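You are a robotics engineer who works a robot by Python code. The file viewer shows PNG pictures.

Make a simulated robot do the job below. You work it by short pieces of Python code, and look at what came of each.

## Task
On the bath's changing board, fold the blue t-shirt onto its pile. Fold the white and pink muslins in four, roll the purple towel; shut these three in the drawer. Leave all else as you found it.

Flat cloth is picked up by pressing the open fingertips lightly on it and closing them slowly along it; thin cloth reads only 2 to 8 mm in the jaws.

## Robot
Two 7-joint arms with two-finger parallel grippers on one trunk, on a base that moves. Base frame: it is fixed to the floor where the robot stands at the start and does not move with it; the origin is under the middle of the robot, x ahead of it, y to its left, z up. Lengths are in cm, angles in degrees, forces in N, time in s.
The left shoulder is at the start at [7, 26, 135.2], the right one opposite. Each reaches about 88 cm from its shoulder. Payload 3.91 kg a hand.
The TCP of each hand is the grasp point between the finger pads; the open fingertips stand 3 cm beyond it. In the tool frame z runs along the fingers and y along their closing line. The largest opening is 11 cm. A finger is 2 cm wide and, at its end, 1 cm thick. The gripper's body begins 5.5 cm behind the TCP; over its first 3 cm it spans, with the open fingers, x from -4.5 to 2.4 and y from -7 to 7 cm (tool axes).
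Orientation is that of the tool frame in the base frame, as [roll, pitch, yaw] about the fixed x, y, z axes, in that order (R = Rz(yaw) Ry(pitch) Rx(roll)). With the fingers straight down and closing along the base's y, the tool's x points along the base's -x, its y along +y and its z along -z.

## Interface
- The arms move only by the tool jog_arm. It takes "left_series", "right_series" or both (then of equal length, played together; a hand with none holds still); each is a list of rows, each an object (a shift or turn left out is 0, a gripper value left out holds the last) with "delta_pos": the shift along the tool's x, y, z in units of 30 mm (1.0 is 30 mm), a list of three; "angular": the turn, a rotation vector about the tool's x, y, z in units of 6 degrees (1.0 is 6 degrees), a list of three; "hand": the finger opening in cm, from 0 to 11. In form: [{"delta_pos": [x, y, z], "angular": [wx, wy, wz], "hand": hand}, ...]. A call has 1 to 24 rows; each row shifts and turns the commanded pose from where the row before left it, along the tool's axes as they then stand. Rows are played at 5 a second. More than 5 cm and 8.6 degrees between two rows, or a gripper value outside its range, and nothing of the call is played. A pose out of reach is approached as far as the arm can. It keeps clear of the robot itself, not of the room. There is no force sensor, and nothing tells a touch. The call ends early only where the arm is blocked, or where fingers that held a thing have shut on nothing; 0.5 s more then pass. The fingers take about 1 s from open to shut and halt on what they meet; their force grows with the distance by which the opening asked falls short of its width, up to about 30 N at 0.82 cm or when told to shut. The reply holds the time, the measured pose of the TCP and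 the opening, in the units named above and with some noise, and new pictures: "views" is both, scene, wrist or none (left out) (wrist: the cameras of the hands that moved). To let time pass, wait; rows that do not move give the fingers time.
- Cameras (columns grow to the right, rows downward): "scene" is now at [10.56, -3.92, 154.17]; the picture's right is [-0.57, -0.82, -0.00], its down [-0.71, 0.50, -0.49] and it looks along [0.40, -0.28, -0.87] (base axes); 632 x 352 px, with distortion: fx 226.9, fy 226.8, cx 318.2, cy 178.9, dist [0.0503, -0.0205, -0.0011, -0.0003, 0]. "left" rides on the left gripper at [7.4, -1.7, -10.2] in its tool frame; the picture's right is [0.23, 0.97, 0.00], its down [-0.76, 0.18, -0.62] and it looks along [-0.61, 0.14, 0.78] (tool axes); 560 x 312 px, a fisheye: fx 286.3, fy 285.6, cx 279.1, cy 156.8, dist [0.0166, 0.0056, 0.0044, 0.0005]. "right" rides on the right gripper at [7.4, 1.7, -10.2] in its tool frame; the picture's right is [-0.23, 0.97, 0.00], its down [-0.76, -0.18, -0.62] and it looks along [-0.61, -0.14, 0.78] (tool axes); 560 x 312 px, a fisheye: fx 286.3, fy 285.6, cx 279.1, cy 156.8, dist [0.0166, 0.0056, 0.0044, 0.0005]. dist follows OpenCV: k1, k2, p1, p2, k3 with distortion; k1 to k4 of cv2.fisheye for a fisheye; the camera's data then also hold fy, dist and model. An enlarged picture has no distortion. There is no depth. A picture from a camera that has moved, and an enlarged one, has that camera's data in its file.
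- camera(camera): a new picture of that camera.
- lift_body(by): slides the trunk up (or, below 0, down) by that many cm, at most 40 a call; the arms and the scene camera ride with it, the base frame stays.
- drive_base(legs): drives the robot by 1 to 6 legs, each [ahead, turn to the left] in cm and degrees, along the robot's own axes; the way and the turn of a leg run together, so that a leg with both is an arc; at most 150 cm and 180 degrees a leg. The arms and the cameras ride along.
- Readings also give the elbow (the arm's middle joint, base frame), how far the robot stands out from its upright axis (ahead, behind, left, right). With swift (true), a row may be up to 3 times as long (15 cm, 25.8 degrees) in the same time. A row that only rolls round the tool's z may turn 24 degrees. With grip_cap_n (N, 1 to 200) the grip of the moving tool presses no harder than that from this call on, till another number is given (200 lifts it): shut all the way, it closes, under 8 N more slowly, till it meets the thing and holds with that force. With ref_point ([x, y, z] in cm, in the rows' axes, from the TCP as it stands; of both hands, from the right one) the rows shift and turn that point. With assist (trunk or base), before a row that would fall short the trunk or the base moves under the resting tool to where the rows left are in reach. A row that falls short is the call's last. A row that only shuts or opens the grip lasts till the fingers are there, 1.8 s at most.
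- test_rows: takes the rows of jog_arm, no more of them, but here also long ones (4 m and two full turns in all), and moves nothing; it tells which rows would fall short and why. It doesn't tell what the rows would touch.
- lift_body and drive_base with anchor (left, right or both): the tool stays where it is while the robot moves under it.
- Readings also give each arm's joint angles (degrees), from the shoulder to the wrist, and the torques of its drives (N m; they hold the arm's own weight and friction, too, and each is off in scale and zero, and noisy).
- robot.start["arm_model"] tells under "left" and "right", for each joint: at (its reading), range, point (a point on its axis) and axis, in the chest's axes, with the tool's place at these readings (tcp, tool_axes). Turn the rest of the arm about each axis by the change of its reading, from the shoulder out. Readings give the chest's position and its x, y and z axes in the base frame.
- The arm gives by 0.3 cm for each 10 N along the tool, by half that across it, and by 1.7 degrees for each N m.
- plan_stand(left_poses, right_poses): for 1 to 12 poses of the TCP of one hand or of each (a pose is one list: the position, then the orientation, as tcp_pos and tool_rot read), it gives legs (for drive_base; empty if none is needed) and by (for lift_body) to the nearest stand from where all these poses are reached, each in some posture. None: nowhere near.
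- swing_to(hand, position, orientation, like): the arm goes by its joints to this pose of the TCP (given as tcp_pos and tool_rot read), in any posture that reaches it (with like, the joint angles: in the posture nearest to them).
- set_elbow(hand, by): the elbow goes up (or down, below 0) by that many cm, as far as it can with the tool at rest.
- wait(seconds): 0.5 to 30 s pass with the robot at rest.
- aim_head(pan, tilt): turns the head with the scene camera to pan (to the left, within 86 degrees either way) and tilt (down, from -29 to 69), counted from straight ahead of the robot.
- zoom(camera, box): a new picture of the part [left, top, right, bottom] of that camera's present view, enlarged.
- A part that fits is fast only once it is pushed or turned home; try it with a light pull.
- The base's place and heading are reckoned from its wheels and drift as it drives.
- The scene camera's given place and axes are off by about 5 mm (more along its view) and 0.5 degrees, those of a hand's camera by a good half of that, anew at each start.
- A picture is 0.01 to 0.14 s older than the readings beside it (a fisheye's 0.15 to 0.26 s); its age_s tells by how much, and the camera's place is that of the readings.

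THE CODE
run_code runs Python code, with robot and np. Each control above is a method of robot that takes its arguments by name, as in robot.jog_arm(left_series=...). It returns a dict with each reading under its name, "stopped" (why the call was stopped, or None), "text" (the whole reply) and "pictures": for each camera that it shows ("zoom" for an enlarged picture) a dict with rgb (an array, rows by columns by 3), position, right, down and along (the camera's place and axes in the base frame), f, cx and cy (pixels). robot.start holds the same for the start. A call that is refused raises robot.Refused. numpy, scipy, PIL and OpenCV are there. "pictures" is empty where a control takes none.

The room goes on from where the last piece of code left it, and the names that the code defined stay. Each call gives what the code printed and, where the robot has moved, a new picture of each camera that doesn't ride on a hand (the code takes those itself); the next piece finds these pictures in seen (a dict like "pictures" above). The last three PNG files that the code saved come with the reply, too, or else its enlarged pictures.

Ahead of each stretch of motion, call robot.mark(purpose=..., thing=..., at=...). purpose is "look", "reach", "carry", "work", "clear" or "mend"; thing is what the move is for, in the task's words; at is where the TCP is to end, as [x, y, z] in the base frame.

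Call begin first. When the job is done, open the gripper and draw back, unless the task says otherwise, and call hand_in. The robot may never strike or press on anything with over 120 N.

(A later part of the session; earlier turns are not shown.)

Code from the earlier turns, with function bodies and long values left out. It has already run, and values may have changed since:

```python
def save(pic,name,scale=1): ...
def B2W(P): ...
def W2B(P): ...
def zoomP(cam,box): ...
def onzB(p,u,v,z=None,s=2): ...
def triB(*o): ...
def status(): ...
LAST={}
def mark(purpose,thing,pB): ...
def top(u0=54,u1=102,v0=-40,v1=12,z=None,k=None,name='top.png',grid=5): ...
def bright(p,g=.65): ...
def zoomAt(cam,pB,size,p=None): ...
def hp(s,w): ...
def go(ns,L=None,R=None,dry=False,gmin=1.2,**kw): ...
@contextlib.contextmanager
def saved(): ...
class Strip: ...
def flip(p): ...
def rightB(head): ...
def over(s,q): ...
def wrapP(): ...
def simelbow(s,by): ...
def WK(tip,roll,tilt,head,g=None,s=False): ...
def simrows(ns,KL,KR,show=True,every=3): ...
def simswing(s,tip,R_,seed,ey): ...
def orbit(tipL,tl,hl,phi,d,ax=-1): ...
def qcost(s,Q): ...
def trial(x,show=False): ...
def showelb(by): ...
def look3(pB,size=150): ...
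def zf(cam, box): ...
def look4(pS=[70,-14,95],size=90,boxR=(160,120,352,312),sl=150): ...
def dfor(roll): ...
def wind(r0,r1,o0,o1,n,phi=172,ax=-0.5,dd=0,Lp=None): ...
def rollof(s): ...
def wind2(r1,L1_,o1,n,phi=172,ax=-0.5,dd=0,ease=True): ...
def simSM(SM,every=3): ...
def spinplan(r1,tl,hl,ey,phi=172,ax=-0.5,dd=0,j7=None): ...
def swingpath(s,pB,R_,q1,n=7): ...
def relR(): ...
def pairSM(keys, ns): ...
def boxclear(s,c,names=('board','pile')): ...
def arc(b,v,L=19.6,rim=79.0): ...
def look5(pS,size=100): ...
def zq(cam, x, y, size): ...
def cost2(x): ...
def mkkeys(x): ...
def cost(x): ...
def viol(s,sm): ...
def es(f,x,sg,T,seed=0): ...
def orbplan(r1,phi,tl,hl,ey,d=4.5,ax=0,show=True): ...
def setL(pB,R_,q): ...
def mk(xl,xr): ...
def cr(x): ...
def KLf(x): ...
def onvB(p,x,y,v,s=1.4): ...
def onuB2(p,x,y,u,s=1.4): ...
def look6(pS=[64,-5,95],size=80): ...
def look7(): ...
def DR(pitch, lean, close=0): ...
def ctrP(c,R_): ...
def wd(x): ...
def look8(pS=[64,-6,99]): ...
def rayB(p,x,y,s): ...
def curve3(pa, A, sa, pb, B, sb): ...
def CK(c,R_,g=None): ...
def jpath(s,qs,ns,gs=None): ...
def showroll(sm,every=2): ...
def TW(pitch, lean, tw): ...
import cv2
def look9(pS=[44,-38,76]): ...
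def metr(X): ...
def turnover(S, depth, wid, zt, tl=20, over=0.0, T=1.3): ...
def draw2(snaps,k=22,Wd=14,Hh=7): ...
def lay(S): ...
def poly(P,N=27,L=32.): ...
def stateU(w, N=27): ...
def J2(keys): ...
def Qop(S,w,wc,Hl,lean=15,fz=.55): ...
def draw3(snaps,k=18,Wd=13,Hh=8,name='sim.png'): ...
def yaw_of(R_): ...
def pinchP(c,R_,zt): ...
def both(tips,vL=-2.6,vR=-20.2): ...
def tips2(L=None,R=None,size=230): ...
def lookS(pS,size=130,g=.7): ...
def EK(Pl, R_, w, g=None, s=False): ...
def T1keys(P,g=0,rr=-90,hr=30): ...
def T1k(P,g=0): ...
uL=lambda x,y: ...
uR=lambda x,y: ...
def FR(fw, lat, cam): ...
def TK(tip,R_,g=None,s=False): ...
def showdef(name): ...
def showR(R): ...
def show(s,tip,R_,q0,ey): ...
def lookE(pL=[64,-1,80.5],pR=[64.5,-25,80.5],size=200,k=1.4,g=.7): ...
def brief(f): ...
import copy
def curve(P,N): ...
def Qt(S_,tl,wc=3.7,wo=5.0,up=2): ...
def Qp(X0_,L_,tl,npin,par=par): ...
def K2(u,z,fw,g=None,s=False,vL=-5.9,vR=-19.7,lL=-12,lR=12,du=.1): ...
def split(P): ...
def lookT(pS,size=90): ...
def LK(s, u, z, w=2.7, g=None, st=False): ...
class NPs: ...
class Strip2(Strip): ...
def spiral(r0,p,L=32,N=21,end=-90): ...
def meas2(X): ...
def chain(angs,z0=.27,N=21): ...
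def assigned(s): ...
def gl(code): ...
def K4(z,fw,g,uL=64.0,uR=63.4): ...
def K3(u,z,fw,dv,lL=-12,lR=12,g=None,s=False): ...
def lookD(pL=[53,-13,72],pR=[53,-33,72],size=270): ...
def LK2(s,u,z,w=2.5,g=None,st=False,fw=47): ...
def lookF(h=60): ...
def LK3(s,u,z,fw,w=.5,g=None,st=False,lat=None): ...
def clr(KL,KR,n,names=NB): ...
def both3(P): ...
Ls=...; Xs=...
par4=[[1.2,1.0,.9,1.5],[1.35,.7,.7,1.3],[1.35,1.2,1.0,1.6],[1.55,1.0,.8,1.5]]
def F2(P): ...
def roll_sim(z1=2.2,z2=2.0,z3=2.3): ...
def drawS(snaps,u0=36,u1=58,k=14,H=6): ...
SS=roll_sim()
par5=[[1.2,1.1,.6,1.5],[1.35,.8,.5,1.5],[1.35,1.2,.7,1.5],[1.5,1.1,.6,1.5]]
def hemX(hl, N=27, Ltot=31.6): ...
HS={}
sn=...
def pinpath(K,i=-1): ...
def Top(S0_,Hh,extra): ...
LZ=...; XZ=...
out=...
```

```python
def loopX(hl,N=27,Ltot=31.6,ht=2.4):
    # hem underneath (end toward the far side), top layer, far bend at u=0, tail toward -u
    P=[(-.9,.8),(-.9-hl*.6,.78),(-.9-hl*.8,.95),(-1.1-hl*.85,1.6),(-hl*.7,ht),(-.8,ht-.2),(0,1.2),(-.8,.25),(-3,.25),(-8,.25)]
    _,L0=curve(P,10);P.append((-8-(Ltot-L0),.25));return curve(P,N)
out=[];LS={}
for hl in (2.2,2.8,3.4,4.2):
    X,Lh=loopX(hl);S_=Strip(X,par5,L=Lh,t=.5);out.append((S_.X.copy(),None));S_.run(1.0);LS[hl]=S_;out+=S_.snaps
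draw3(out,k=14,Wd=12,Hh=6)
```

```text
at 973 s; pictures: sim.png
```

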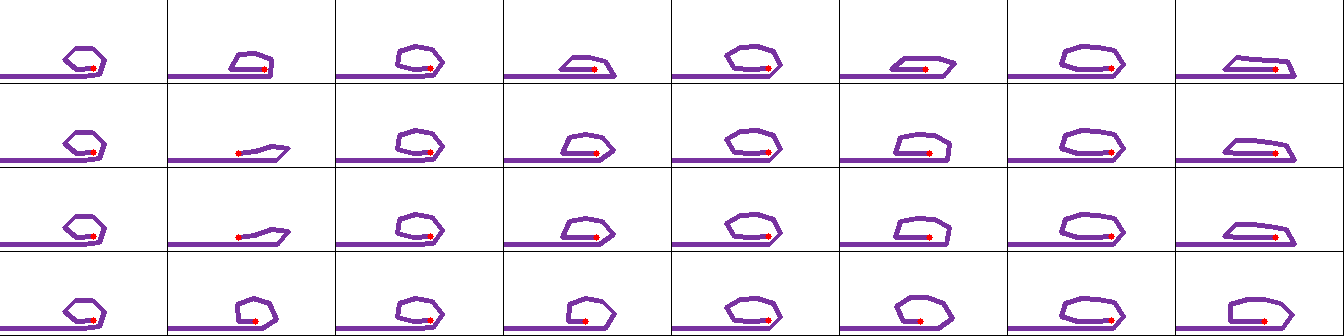

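```python
def hang(Lh=22.3,N=19): return np.c_[np.zeros(N),.8+np.linspace(0,Lh,N)]
def pinp(K,i):
    K=np.array(K,float);T=np.r_[0,np.cumsum(np.linalg.norm(np.diff(K,axis=0),axis=1))];T/=T[-1]
    return lambda u:[(i,np.array([np.interp(u,T,K[:,0]),np.interp(u,T,K[:,1])]))]
out=[]
for a_,bk,rad in[(4,3.5,18.3),(5,4,17.3),(5,4,16),(6,4.5,16.3),(6,4.5,15)]:
    S_=Strip(hang(),par5,L=22.3,t=.5)
    S_.run(.7,pin=pinp([(0,23.1),(-.8,22),(-bk,22.55-a_)],18),snap=0);S_.run(.3,pin=pinp([(-bk,22.55-a_),(-bk,22.54-a_)],18),snap=0)
    h0=22.55-a_;arc=[(-bk,h0)]+[(-bk+1+rad*np.sin(t),max(1.5,rad*np.cos(t))) for t in np.radians([18,38,58,75,86])]
    S_.run(1.5,pin=pinp(arc,18),snap=0);S_.run(.4);out+=S_.snaps
    print(a_,bk,rad,[(round(x[:,0].min(),1),round(x[0,0]-x[:,0].min(),1),round(x[:8,1].max(),1)) for x in S_.X])
draw3(out,k=14,Wd=14,Hh=6)
```

```text
4 3.5 18.3 [(np.float64(-1.4), np.float64(1.5), np.float64(1.5)), (np.float64(-1.3), np.float64(1.2), np.float64(1.4)), (np.float64(-1.3), np.float64(1.2), np.float64(1.5)), (np.float64(-0.1), np.float64(0.0), np.float64(0.2))]
5 4 17.3 [(np.float64(0.1), np.float64(0.0), np.float64(1.3)), (np.float64(-2.5), np.float64(2.5), np.float64(1.1)), (np.float64(-2.5), np.float64(2.5), np.float64(1.2)), (np.float64(-2.5), np.float64(2.4), np.float64(1.3))]
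5 4 16 [(np.float64(-1.0), np.float64(1.1), np.float64(1.5)), (np.float64(-3.4), np.float64(3.4), np.float64(1.4)), (np.float64(-3.7), np.float64(3.7), np.float64(1.2)), (np.float64(-3.1), np.float64(3.0), np.float64(1.6))]
6 4.5 16.3 [(np.float64(-1.1), np.float64(1.1), np.float64(1.5)), (np.float64(-0.7), np.float64(0.8), np.float64(1.9)), (np.float64(-0.9), np.float64(1.0), np.float64(1.8)), (np.float64(-3.3), np.float64(3.3), np.float64(1.6))]
6 4.5 15 [(np.float64(-2.2), np.float64(2.2), np.float64(1.1)), (np.float64(-2.0), np.float64(2.1), np.float64(1.2)), (np.float64(-2.0), np.float64(2.1), np.float64(1.2)), (np.float64(-3.9), np.float64(3.9), np.float64(1.6))]
at 973 s; pictures: sim.png
```

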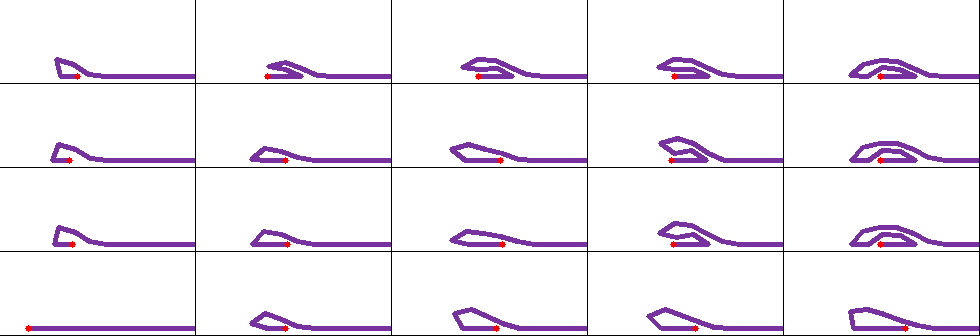

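```python
def FK(s,uf,zf,fw,w,g=None,st=False,v=None,lat=None):
    # tip edge of the far pad at (uf,zf)
    R_=FR(fw,-10 if lat is None else lat,1) if s=='left' else FR(fw,12 if lat is None else lat,-1)
    if v is None: v=-16.3 if s=='left' else -29.8
    y=W2B(R_[:,1]);y=y*np.sign(y[0]);x=W2B(R_[:,0])
    return TK(np.array([uf,v,zf+abs(x[2])*.9])-w/2*y,R_,g,st)
KL=[FK('left',50.3,75.5,34,2,2),FK('left',50.0,73.0,17,3.0,3.0)]
KR=[FK('right',50.8,75.5,36,2,2),FK('right',51.0,73.0,21,3.0,3.0)]
n=[4,5]
with saved():
    clr(KL,KR,n);simrows(n,KL,KR,every=20)
    K1=[FK('left',50.3,70.1,16,3.0)];K2_=[FK('right',51.3,70.0,21,3.0)]
    clr(K1,K2_,[4]);simrows([4],K1,K2_,every=20)
```

```text
left [3.2, 3.7, 3.8, 3.8, 3.8, 3.5, 3.6, 3.5, 3.5]
right [2.2, 2.7, 3.0, 3.1, 3.3, 2.9, 2.9, 2.7, 2.9]
   8 L[2, -3, -31, 70, -2, -54, -69] m2 el[16, -2, 105] R[1, 13, -45, 80, 1, -50, -36] m13 el[24, -56, 106] d14.8 ax6.6 gap8.0 arm8.8
   {'left': (0.0, {}), 'right': (0.0, {})} steps [(0.5, 5.8), (0.6, 5.3)]
left [3.0, 2.4, 2.1, 2.0]
right [2.7, 2.1, 1.8, 1.5]
   3 L[5, -5, -30, 60, -3, -49, -69] m2 el[18, -2, 106] R[3, 11, -45, 71, 2, -44, -36] m12 el[25, -54, 105] d14.9 ax6.7 gap8.0 arm8.8
   {'left': (0.0, {'board': (2.6, 13)}), 'right': (0.01, {'board': (2.5, 14)})} steps [(0.9, 0.3), (0.9, 0.0)]
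at 973 s; pictures: none, as the robot has not moved
```

```python
mark('mend','purple towel',KL[-1][0])
go(n,L=KL,R=KR,quiet=True)
def lookG(h=150):
    a=flip(zoomP('left',[160,0,400,h]));b=flip(zoomP('right',[160,0,400,h]));LAST['el']=a;LAST['er']=b
    save(np.hstack([bright(a,.7),bright(b,.7)]),'r.png',1.4)
    z=zoomAt('scene',[51,-23,71],110);LAST['s']=z;save(bright(z,.6),'tw.png',1.6)
lookG(60)
```

```text
L [ 47.69 -15.83  75.5 ] err [-0.01 -0.03 -0.03] 0.1 w 3.08 q [2, -3, -31, 70, -2, -54, -68] elb [ 16.  -2. 105.] {}
R [ 48.5  -30.31  75.35] err [-0.04  0.07 -0.02] 0.2 w 3.13 q [1, 13, -46, 80, 2, -50, -36] elb [ 24. -56. 106.] {}
  t 976.0 chest [  8.56 -25.53 142.89]
at 976 s; pictures: scene, r.png, tw.png
```

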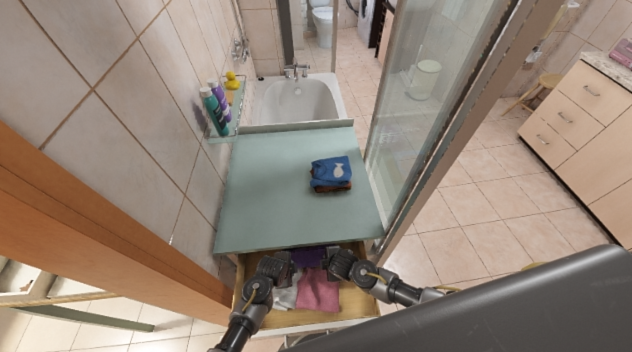

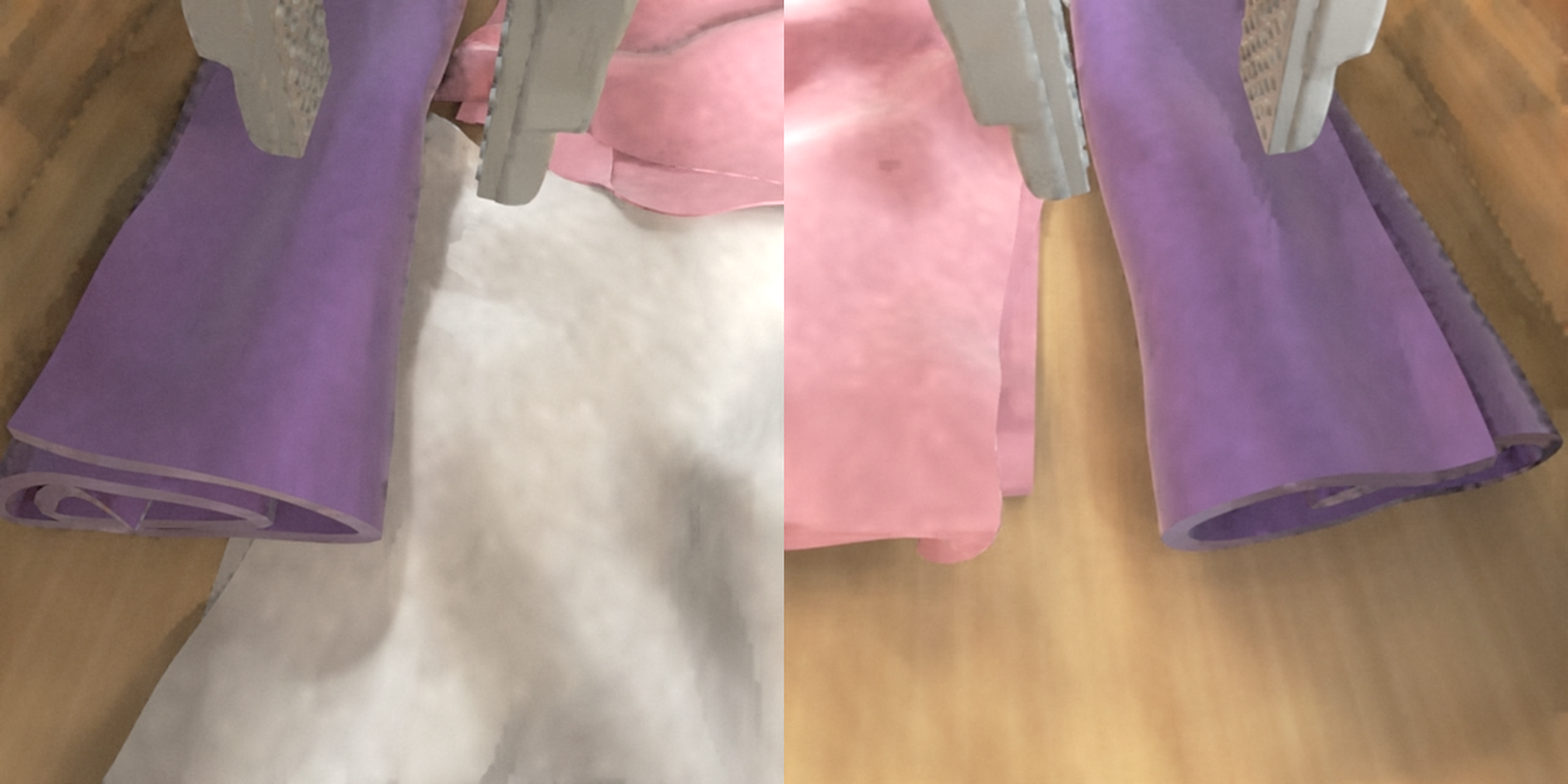

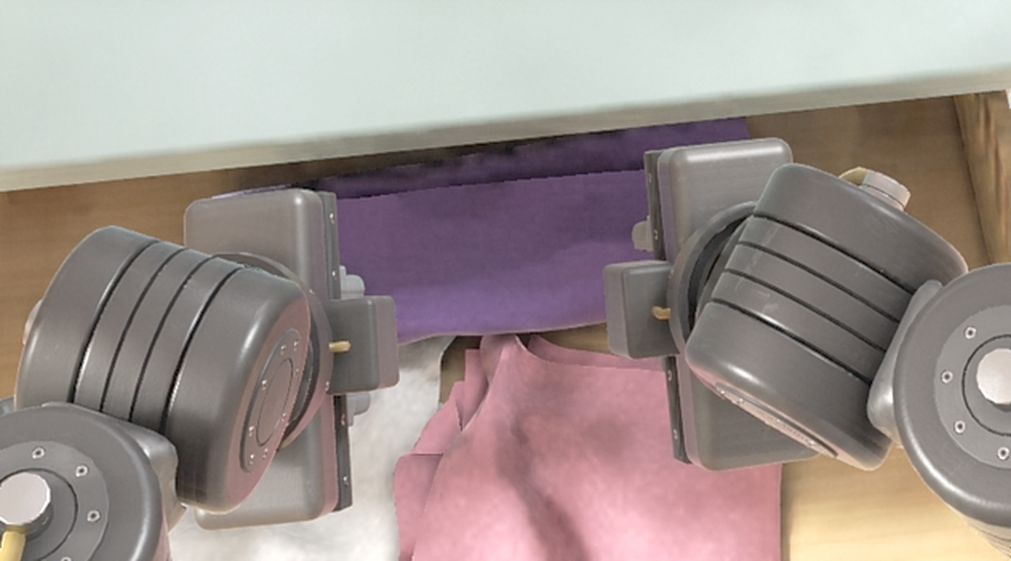

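```python
a,b,zs=LAST['el'],LAST['er'],LAST['s']
for z in (69.3,70): print(z,'L',[onzB(a,x,y,z,1.4).round(1).tolist() for x,y in[(383,530),(400,370),(415,230),(430,100)]],'R',[onzB(b,x-784,y,z,1.4).round(1).tolist() for x,y in[(1160,530),(1140,340),(1100,180),(1078,60)]],'S',[onzB(zs,x,y,z,1.6).round(1).tolist() for x,y in[(400,343),(450,333),(600,323)]])
print('core near L',[onzB(a,272,520,z,1.4).round(1).tolist() for z in(69.3,70)],'R',[onzB(b,1312-784,503,z,1.4).round(1).tolist() for z in(69,69.6)])
print('L end near',[onvB(a,383,530,v,1.4).round(1).tolist() for v in(-10.7,-11.1)],[onvB(a,330,543,v,1.4).round(1).tolist() for v in(-10.7,-11.1)])
print('white corner',triB((zs,460,337,1.6),(a,462,128,1.4)),'white/pink',triB((zs,440,402,1.6),(a,553,170,1.4)))
print('pink edge',[onzB(b,x-784,y,68.5,1.4).round(1).tolist() for x,y in[(1033,495),(1037,300),(1040,205)]])
```

```text
69.3 L [[48.5, -10.8, 69.3], [48.9, -13.4, 69.3], [49.2, -16.4, 69.3], [49.6, -20.2, 69.3]] R [[49.3, -35.2, 69.3], [49.6, -32.1, 69.3], [49.4, -28.3, 69.3], [49.4, -24.4, 69.3]] S [[49.5, -18.4, 69.3], [49.7, -20.6, 69.3], [49.4, -27.1, 69.3]]
70 L [[48.3, -10.6, 70.0], [48.6, -13.1, 70.0], [48.9, -16.0, 70.0], [49.3, -19.5, 70.0]] R [[49.0, -35.4, 70.0], [49.3, -32.5, 70.0], [49.1, -28.9, 70.0], [49.1, -25.2, 70.0]] S [[49.3, -18.5, 70.0], [49.5, -20.6, 70.0], [49.2, -27.1, 70.0]]
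core near L [[50.5, -10.7, 69.3], [50.2, -10.5, 70.0]] R [[52.3, -35.1, 69.0], [51.9, -35.3, 69.6]]
L end near [[48.4, -10.7, 69.7], [48.9, -11.1, 68.2]] [[49.7, -10.7, 68.4], [50.4, -11.1, 66.7]]
white corner (array([ 49.68, -20.95,  67.43]), array([0.35, 0.35])) white/pink (array([ 47.13, -19.84,  67.17]), array([0.33, 0.33]))
pink edge [[47.5, -34.2, 68.5], [47.9, -30.7, 68.5], [48.2, -28.4, 68.5]]
at 976 s; pictures: none, as the robot has not moved
```

```python
for s in('left','right'):
  for fw in (24,28,32,36):
    o=[]
    for uf in (54,54.6,55.2):
        r=[]
        for w in (4.5,3,1.5):
            zf=68.85+w*np.sin(np.radians(fw));k=FK(s,uf,zf,fw,w);r.append(round(float(boxclear(s,(B2W(k[0]),k[1],w),['board'])),1))
        o.append((uf,r))
    print(s,fw,o)
k=FK('left',54,70.3,28,3.0);Pts=W2B(B2W(k[0])+hp('left',3.0)[0]@k[1].T);print(Pts[np.argsort(Pts[:,2])[:6]].round(2))
k=FK('right',54,70.3,28,3.0);Pts=W2B(B2W(k[0])+hp('right',3.0)[0]@k[1].T);print(Pts[np.argsort(Pts[:,2])[:6]].round(2))
```

```text
left 24 [(54, [0.3, 0.0, 0.0]), (54.6, [0.1, 0.0, 0.0]), (55.2, [0.1, 0.0, 0.0])]
left 28 [(54, [1.0, 0.2, 0.0]), (54.6, [0.5, 0.0, 0.0]), (55.2, [0.4, 0.0, 0.0])]
left 32 [(54, [1.6, 0.9, 0.3]), (54.6, [1.1, 0.4, 0.0]), (55.2, [0.6, 0.2, 0.0])]
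left 36 [(54, [1.7, 1.6, 1.0]), (54.6, [1.3, 1.0, 0.4]), (55.2, [0.8, 0.5, 0.0])]
right 24 [(54, [0.2, 0.0, 0.0]), (54.6, [0.0, 0.0, 0.0]), (55.2, [0.0, 0.0, 0.0])]
right 28 [(54, [0.9, 0.2, 0.0]), (54.6, [0.4, 0.0, 0.0]), (55.2, [0.3, 0.0, 0.0])]
right 32 [(54, [1.6, 0.9, 0.2]), (54.6, [1.0, 0.3, 0.0]), (55.2, [0.6, 0.2, 0.0])]
right 36 [(54, [1.7, 1.5, 0.9]), (54.6, [1.3, 1.0, 0.3]), (55.2, [0.8, 0.4, 0.0])]
[[ 50.54 -15.31  68.41]
 [ 50.47 -16.3   68.54]
 [ 50.4  -17.29  68.68]
 [ 51.42 -15.31  68.88]
 [ 51.35 -16.3   69.01]
 [ 51.28 -17.29  69.15]]
[[ 50.09 -30.97  69.27]
 [ 50.01 -29.98  69.44]
 [ 49.92 -29.    69.6 ]
 [ 48.76 -31.25  69.66]
 [ 50.98 -30.97  69.74]
 [ 48.69 -30.53  69.78]]
at 976 s; pictures: none, as the robot has not moved
```

```python
KL=[FK('left',51.0,71.8,18,3.1,3.1),FK('left',51.75,70.5,18,3.1,3.1)]
KR=[FK('right',51.6,71.6,22,3.2,3.2),FK('right',52.0,70.3,22,3.2,3.2)]
n=[2,3]
clr(KL,KR,n)
go(n,L=KL,R=KR,quiet=True)
KL=[(None,None,1.3),(None,None,0)];KR=[(None,None,1.3),(None,None,0)]
go([5],L=KL[:1],R=KR[:1],quiet=True)
lookG(90)
```

```text
left [2.9, 2.1, 1.5, 1.1, 0.9]
right [2.7, 2.0, 1.6, 1.4, 1.2]
L [ 49.38 -15.77  72.99] err [0.02 0.03 0.01] 0.2 w 3.08 q [6, -5, -30, 59, -2, -47, -68] elb [ 18.  -2. 106.] {'board': (1.8, 13)}
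R [ 49.39 -30.29  72.59] err [-0.02  0.09 -0.  ] 0.1 w 3.13 q [3, 11, -47, 71, 3, -44, -36] elb [ 25. -54. 106.] {'board': (2.2, 14)}
  t 977.5 chest [  8.54 -25.52 142.89]
L [ 49.3  -15.76  72.94] err [-0.06  0.04 -0.04] 0.3 w 1.29 q [6, -5, -30, 59, -2, -47, -68] elb [ 18.  -2. 106.] {'board': (1.8, 13)}
R [ 49.43 -30.32  72.53] err [ 0.02  0.06 -0.06] 0.1 w 1.24 q [3, 11, -46, 71, 3, -43, -36] elb [ 25. -54. 106.] {'board': (2.2, 14)}
  t 978.8 chest [  8.55 -25.51 142.89]
at 979 s; pictures: scene, r.png, tw.png
```

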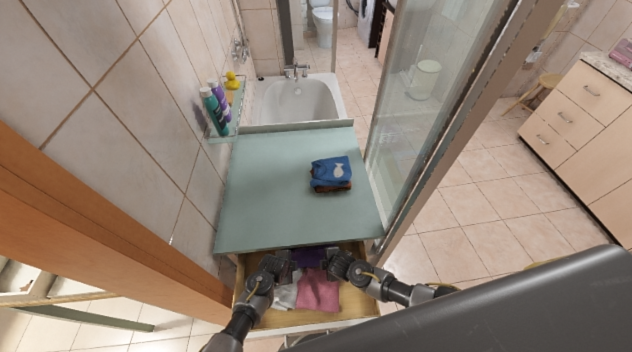

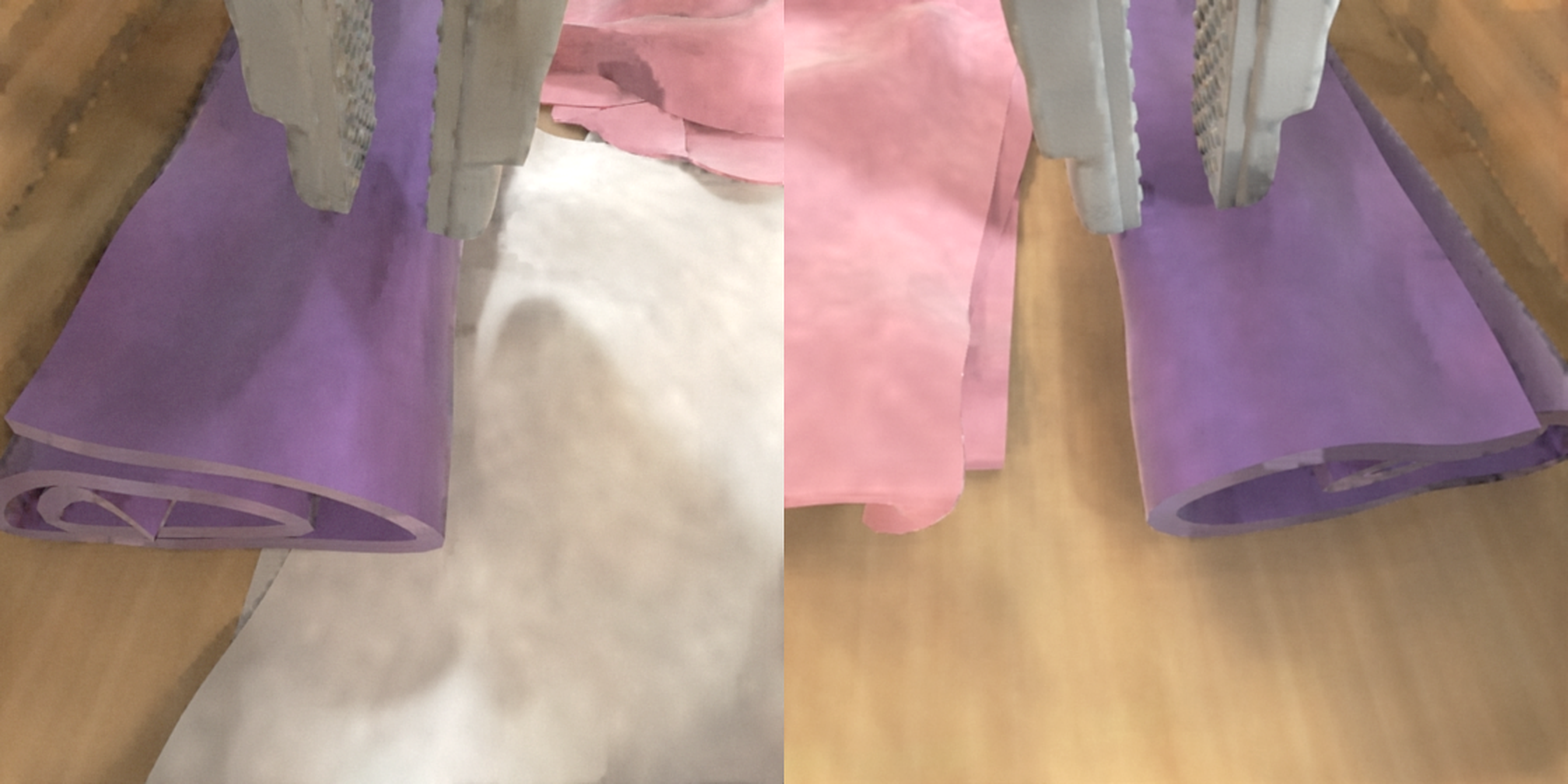

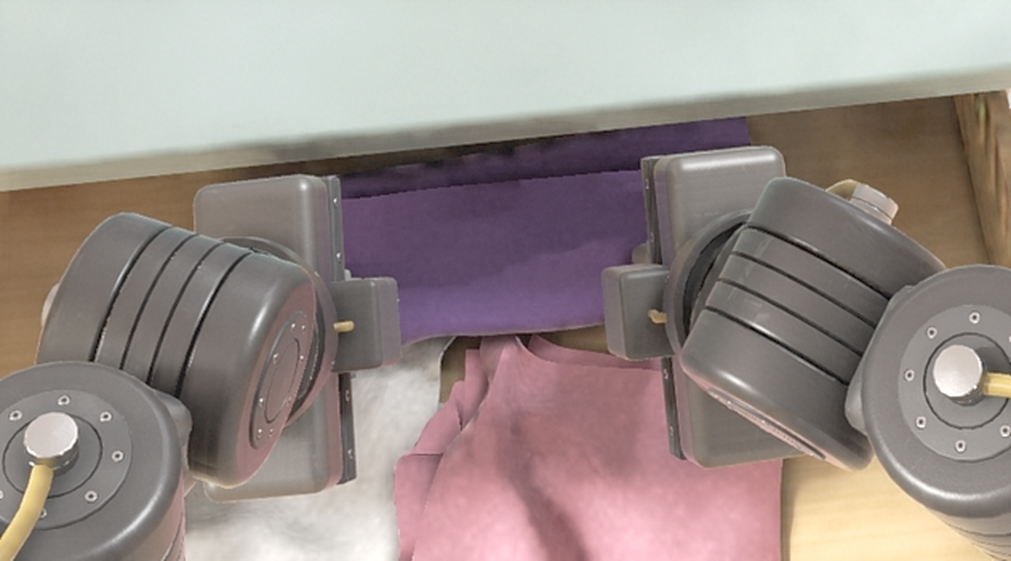

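```python
vR=-31.2
KL=[FK('left',50.6,72.0,20,2.0,2.0),FK('left',50.0,74.0,26,3.4,3.4),FK('left',49.5,74.5,30,3.4,3.4)]
KR=[FK('right',51.2,72.0,23,2.4,2.4,v=-30.3),FK('right',52.0,72.0,24,3.5,3.5,v=vR),FK('right',52.15,69.95,24,3.5,3.5,v=vR)]
n=[2,3,3]
clr(KL,KR,n)
mark('mend','purple towel',KR[-1][0])
go(n,L=KL,R=KR,quiet=True)
lookG(90)
```

```text
left [1.5, 2.6, 3.5, 3.6, 3.7, 3.9, 4.2, 4.3]
right [1.8, 2.5, 2.5, 2.5, 2.3, 1.9, 1.6, 1.4]
L [ 46.54 -15.85  76.26] err [-0.01  0.   -0.08] 0.3 w 3.4 q [-3, 1, -39, 75, 10, -42, -73] elb [ 12.  -0. 105.] {}
R [ 49.35 -31.75  72.1 ] err [-0.01  0.02  0.01] 0.2 w 3.45 q [3, 13, -48, 71, 5, -41, -37] elb [ 25. -55. 106.] {'board': (2.5, 14), 'dright': (3.1, 15)}
  t 981.0 chest [  8.57 -25.51 142.8 ]
at 981 s; pictures: scene, r.png, tw.png
```

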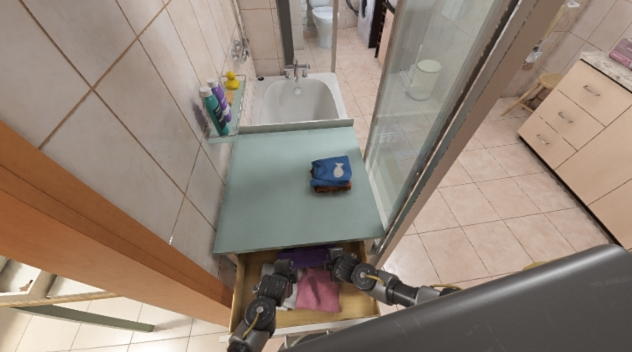

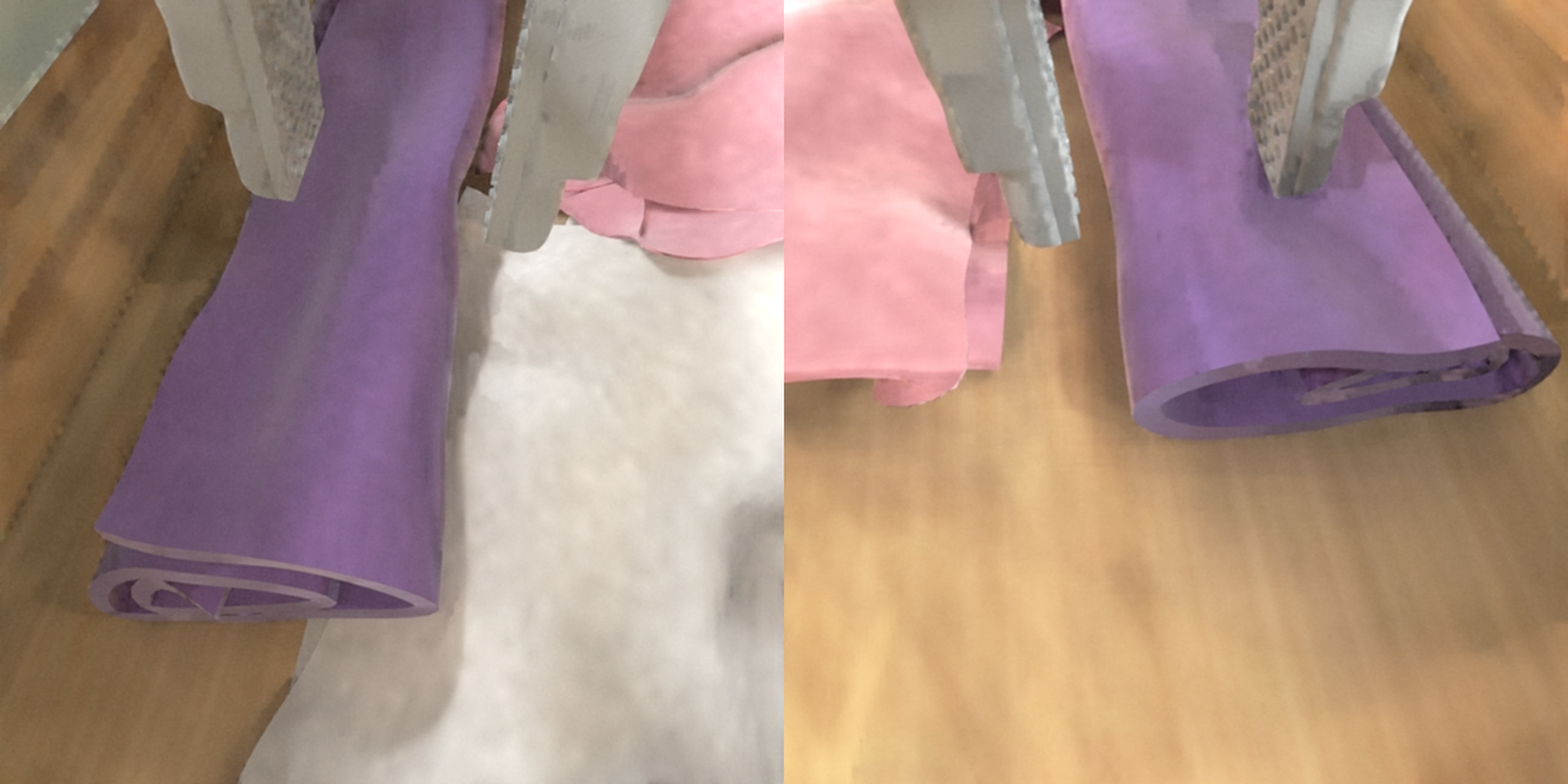

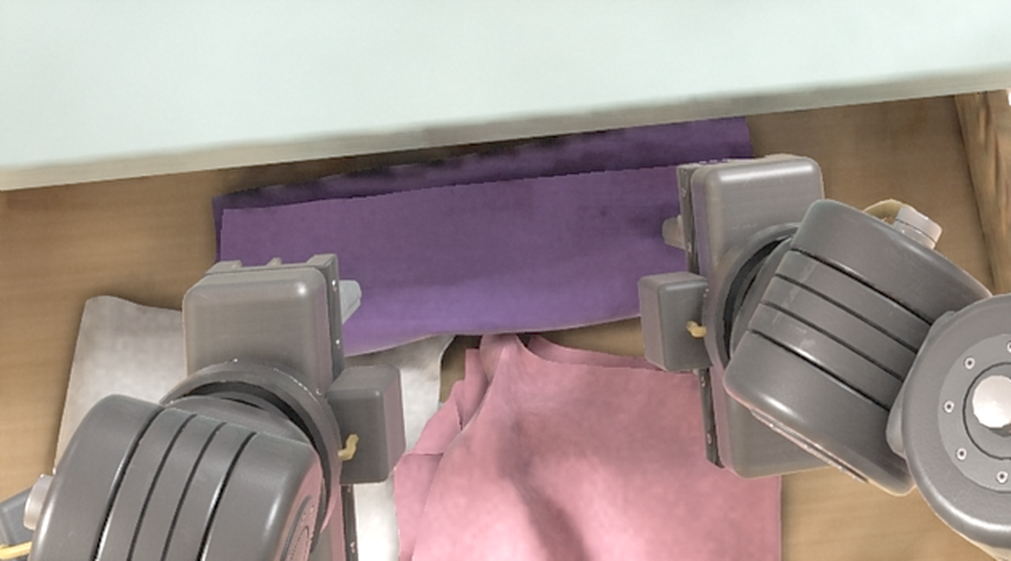

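```python
status()
top(26,62,-50,10,z=69.5)
import inspect
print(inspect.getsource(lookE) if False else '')
```

```text
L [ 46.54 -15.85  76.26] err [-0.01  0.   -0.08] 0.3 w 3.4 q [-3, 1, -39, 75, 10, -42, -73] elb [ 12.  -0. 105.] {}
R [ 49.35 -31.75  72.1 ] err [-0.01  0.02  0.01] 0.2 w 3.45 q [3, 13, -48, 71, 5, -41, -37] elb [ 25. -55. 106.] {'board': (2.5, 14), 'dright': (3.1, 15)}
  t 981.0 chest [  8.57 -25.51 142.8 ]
at 981 s; pictures: top.png
```

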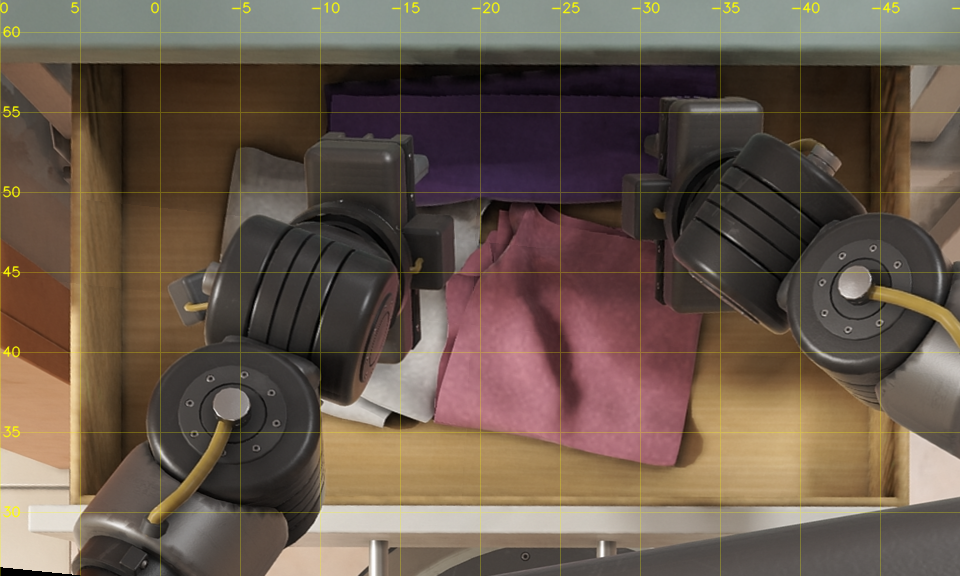

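```python
import linecache
def showsrc(name):
    for k,v in linecache.cache.items():
        try:
            lines=v[2]
        except Exception: continue
        for i,l in enumerate(lines):
            if l.startswith('def '+name+'('):
                j=i+1
                while j<len(lines) and (lines[j].startswith(' ') or lines[j].strip()==''): j+=1
                last=(k,''.join(lines[i:j]))
    try: print(last[0]); print(last[1])
    except Exception as e: print('none',name)
for n in ['lookE','lookF','lookG','FK','K3','K2','go','FR','WR','OR','EK','swing','clr','barR','onbar']:
    showsrc(n)
```

```text
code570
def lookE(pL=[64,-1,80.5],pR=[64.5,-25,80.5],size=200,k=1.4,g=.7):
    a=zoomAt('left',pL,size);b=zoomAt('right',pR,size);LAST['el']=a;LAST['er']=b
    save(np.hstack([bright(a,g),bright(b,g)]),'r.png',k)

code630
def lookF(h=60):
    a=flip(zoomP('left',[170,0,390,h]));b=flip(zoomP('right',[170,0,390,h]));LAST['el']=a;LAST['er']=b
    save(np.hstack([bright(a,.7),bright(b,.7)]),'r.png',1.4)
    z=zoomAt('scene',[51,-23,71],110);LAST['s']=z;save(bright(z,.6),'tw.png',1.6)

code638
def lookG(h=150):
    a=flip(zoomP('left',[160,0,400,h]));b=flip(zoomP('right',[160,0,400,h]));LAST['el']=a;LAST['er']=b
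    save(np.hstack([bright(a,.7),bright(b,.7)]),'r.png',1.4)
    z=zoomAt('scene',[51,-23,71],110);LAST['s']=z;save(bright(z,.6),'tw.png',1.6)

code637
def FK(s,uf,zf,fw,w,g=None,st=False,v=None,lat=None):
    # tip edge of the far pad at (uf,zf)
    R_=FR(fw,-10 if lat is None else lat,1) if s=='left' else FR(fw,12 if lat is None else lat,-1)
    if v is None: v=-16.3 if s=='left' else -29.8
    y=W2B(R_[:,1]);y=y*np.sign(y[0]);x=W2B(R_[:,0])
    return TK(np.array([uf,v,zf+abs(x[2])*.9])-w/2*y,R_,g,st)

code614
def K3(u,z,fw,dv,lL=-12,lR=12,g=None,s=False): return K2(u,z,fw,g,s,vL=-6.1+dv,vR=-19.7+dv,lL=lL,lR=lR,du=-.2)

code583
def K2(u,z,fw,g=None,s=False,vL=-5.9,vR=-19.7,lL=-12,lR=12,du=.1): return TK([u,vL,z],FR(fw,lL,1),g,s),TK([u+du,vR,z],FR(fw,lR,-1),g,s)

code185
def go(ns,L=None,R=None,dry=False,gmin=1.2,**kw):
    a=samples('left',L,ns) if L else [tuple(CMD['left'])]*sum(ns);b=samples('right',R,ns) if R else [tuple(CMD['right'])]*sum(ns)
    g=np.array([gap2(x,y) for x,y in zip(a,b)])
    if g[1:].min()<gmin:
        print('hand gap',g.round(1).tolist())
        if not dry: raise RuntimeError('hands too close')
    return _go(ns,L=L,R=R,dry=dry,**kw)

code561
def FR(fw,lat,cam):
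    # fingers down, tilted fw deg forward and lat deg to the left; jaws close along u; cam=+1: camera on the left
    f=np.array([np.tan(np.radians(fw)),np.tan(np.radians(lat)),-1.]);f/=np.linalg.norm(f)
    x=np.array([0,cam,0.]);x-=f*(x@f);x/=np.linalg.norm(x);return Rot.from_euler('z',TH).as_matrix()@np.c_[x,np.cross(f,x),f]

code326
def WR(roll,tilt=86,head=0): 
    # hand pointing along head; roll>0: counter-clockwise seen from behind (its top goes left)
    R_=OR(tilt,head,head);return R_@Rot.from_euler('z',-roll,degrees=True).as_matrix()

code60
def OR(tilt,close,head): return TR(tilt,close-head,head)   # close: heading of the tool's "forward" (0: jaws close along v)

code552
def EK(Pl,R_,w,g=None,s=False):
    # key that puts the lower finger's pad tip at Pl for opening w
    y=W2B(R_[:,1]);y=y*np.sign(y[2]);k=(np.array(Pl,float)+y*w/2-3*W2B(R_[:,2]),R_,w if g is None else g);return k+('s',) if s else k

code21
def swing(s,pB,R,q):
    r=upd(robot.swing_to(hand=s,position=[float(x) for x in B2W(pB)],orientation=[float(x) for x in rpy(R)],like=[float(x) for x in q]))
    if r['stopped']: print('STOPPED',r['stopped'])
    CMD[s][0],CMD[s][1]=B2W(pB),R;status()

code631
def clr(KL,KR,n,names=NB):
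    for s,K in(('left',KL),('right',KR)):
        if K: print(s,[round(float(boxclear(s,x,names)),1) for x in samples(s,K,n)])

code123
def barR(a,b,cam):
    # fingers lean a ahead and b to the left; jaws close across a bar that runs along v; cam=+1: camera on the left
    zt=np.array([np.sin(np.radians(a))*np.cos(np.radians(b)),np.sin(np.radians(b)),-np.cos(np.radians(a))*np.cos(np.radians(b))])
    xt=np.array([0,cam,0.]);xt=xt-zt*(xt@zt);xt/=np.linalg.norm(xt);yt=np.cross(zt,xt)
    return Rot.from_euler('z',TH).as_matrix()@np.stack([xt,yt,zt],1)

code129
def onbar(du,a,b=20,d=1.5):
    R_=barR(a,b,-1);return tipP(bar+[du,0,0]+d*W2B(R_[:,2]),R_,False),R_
at 981 s; pictures: none, as the robot has not moved
```

```python
lookG(200)
```

```text
at 981 s; pictures: r.png, tw.png
```

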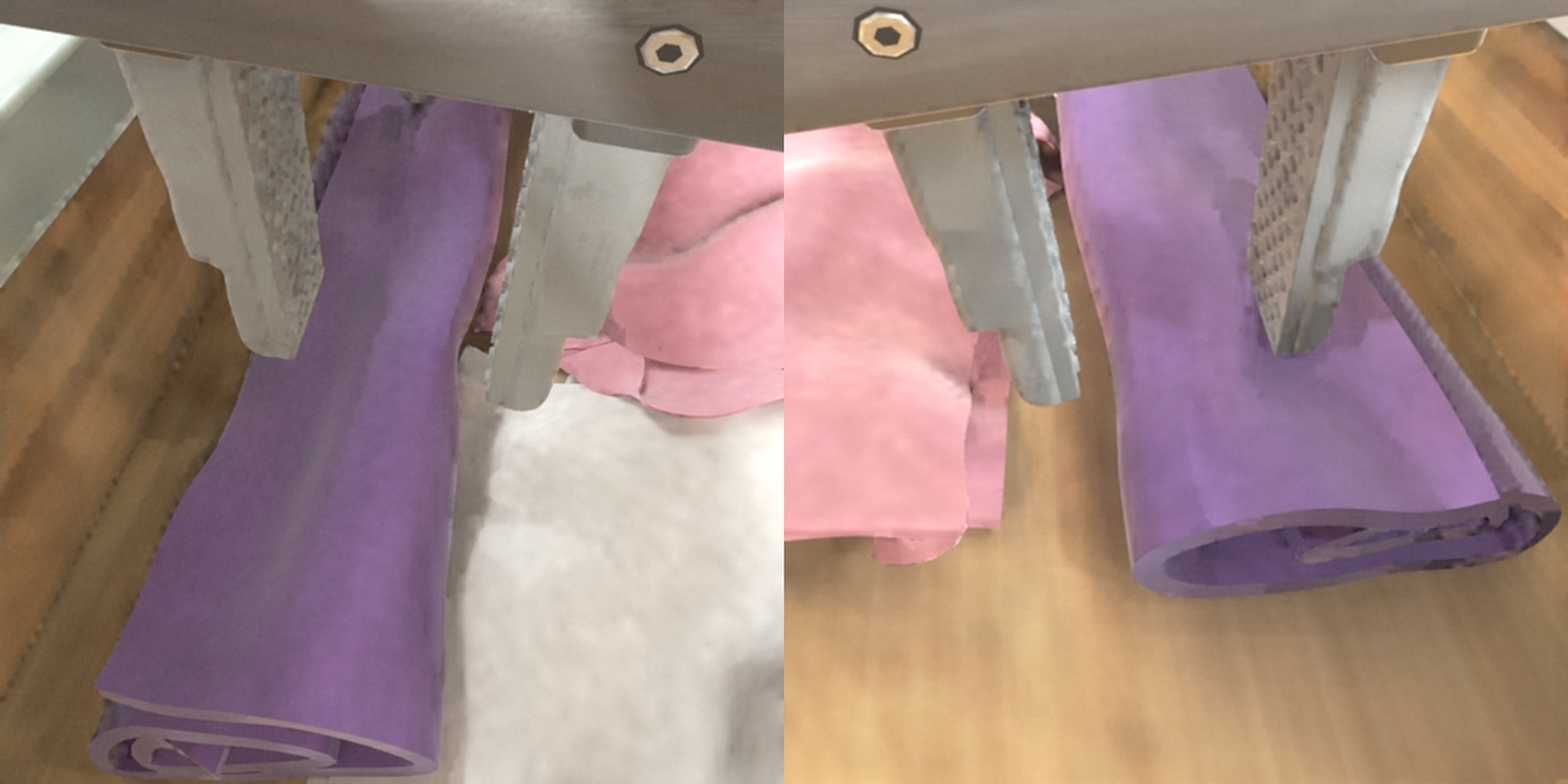

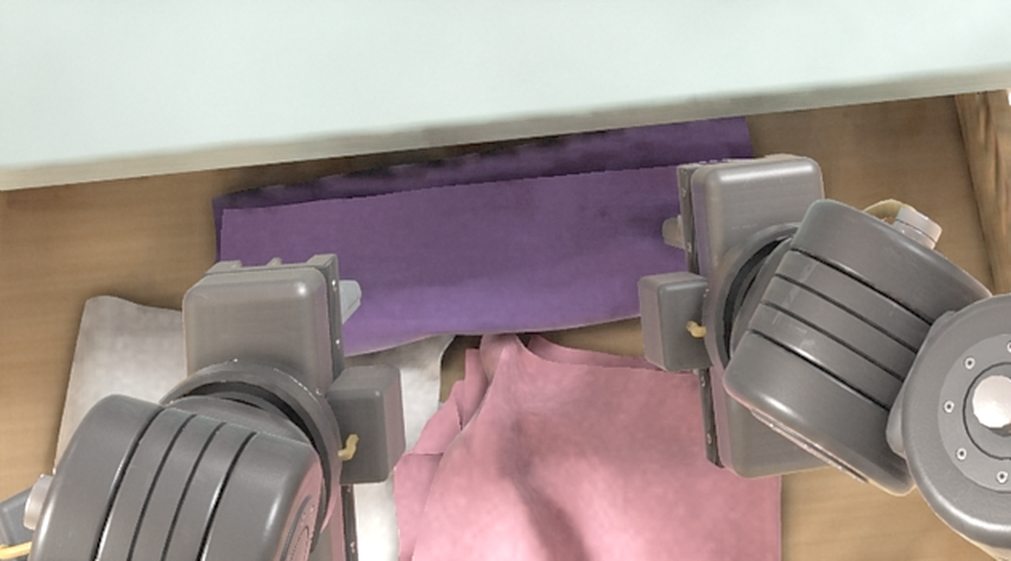

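```python
a=flip(zoomP('left',[270,0,385,50]));b=flip(zoomP('right',[155,35,300,95]))
LAST['el']=a;LAST['er']=b
save(bright(a,.6),'ea.png',2.4);save(bright(b,.6),'eb.png',2.4)
```

```text
at 981 s; pictures: ea.png, eb.png
```

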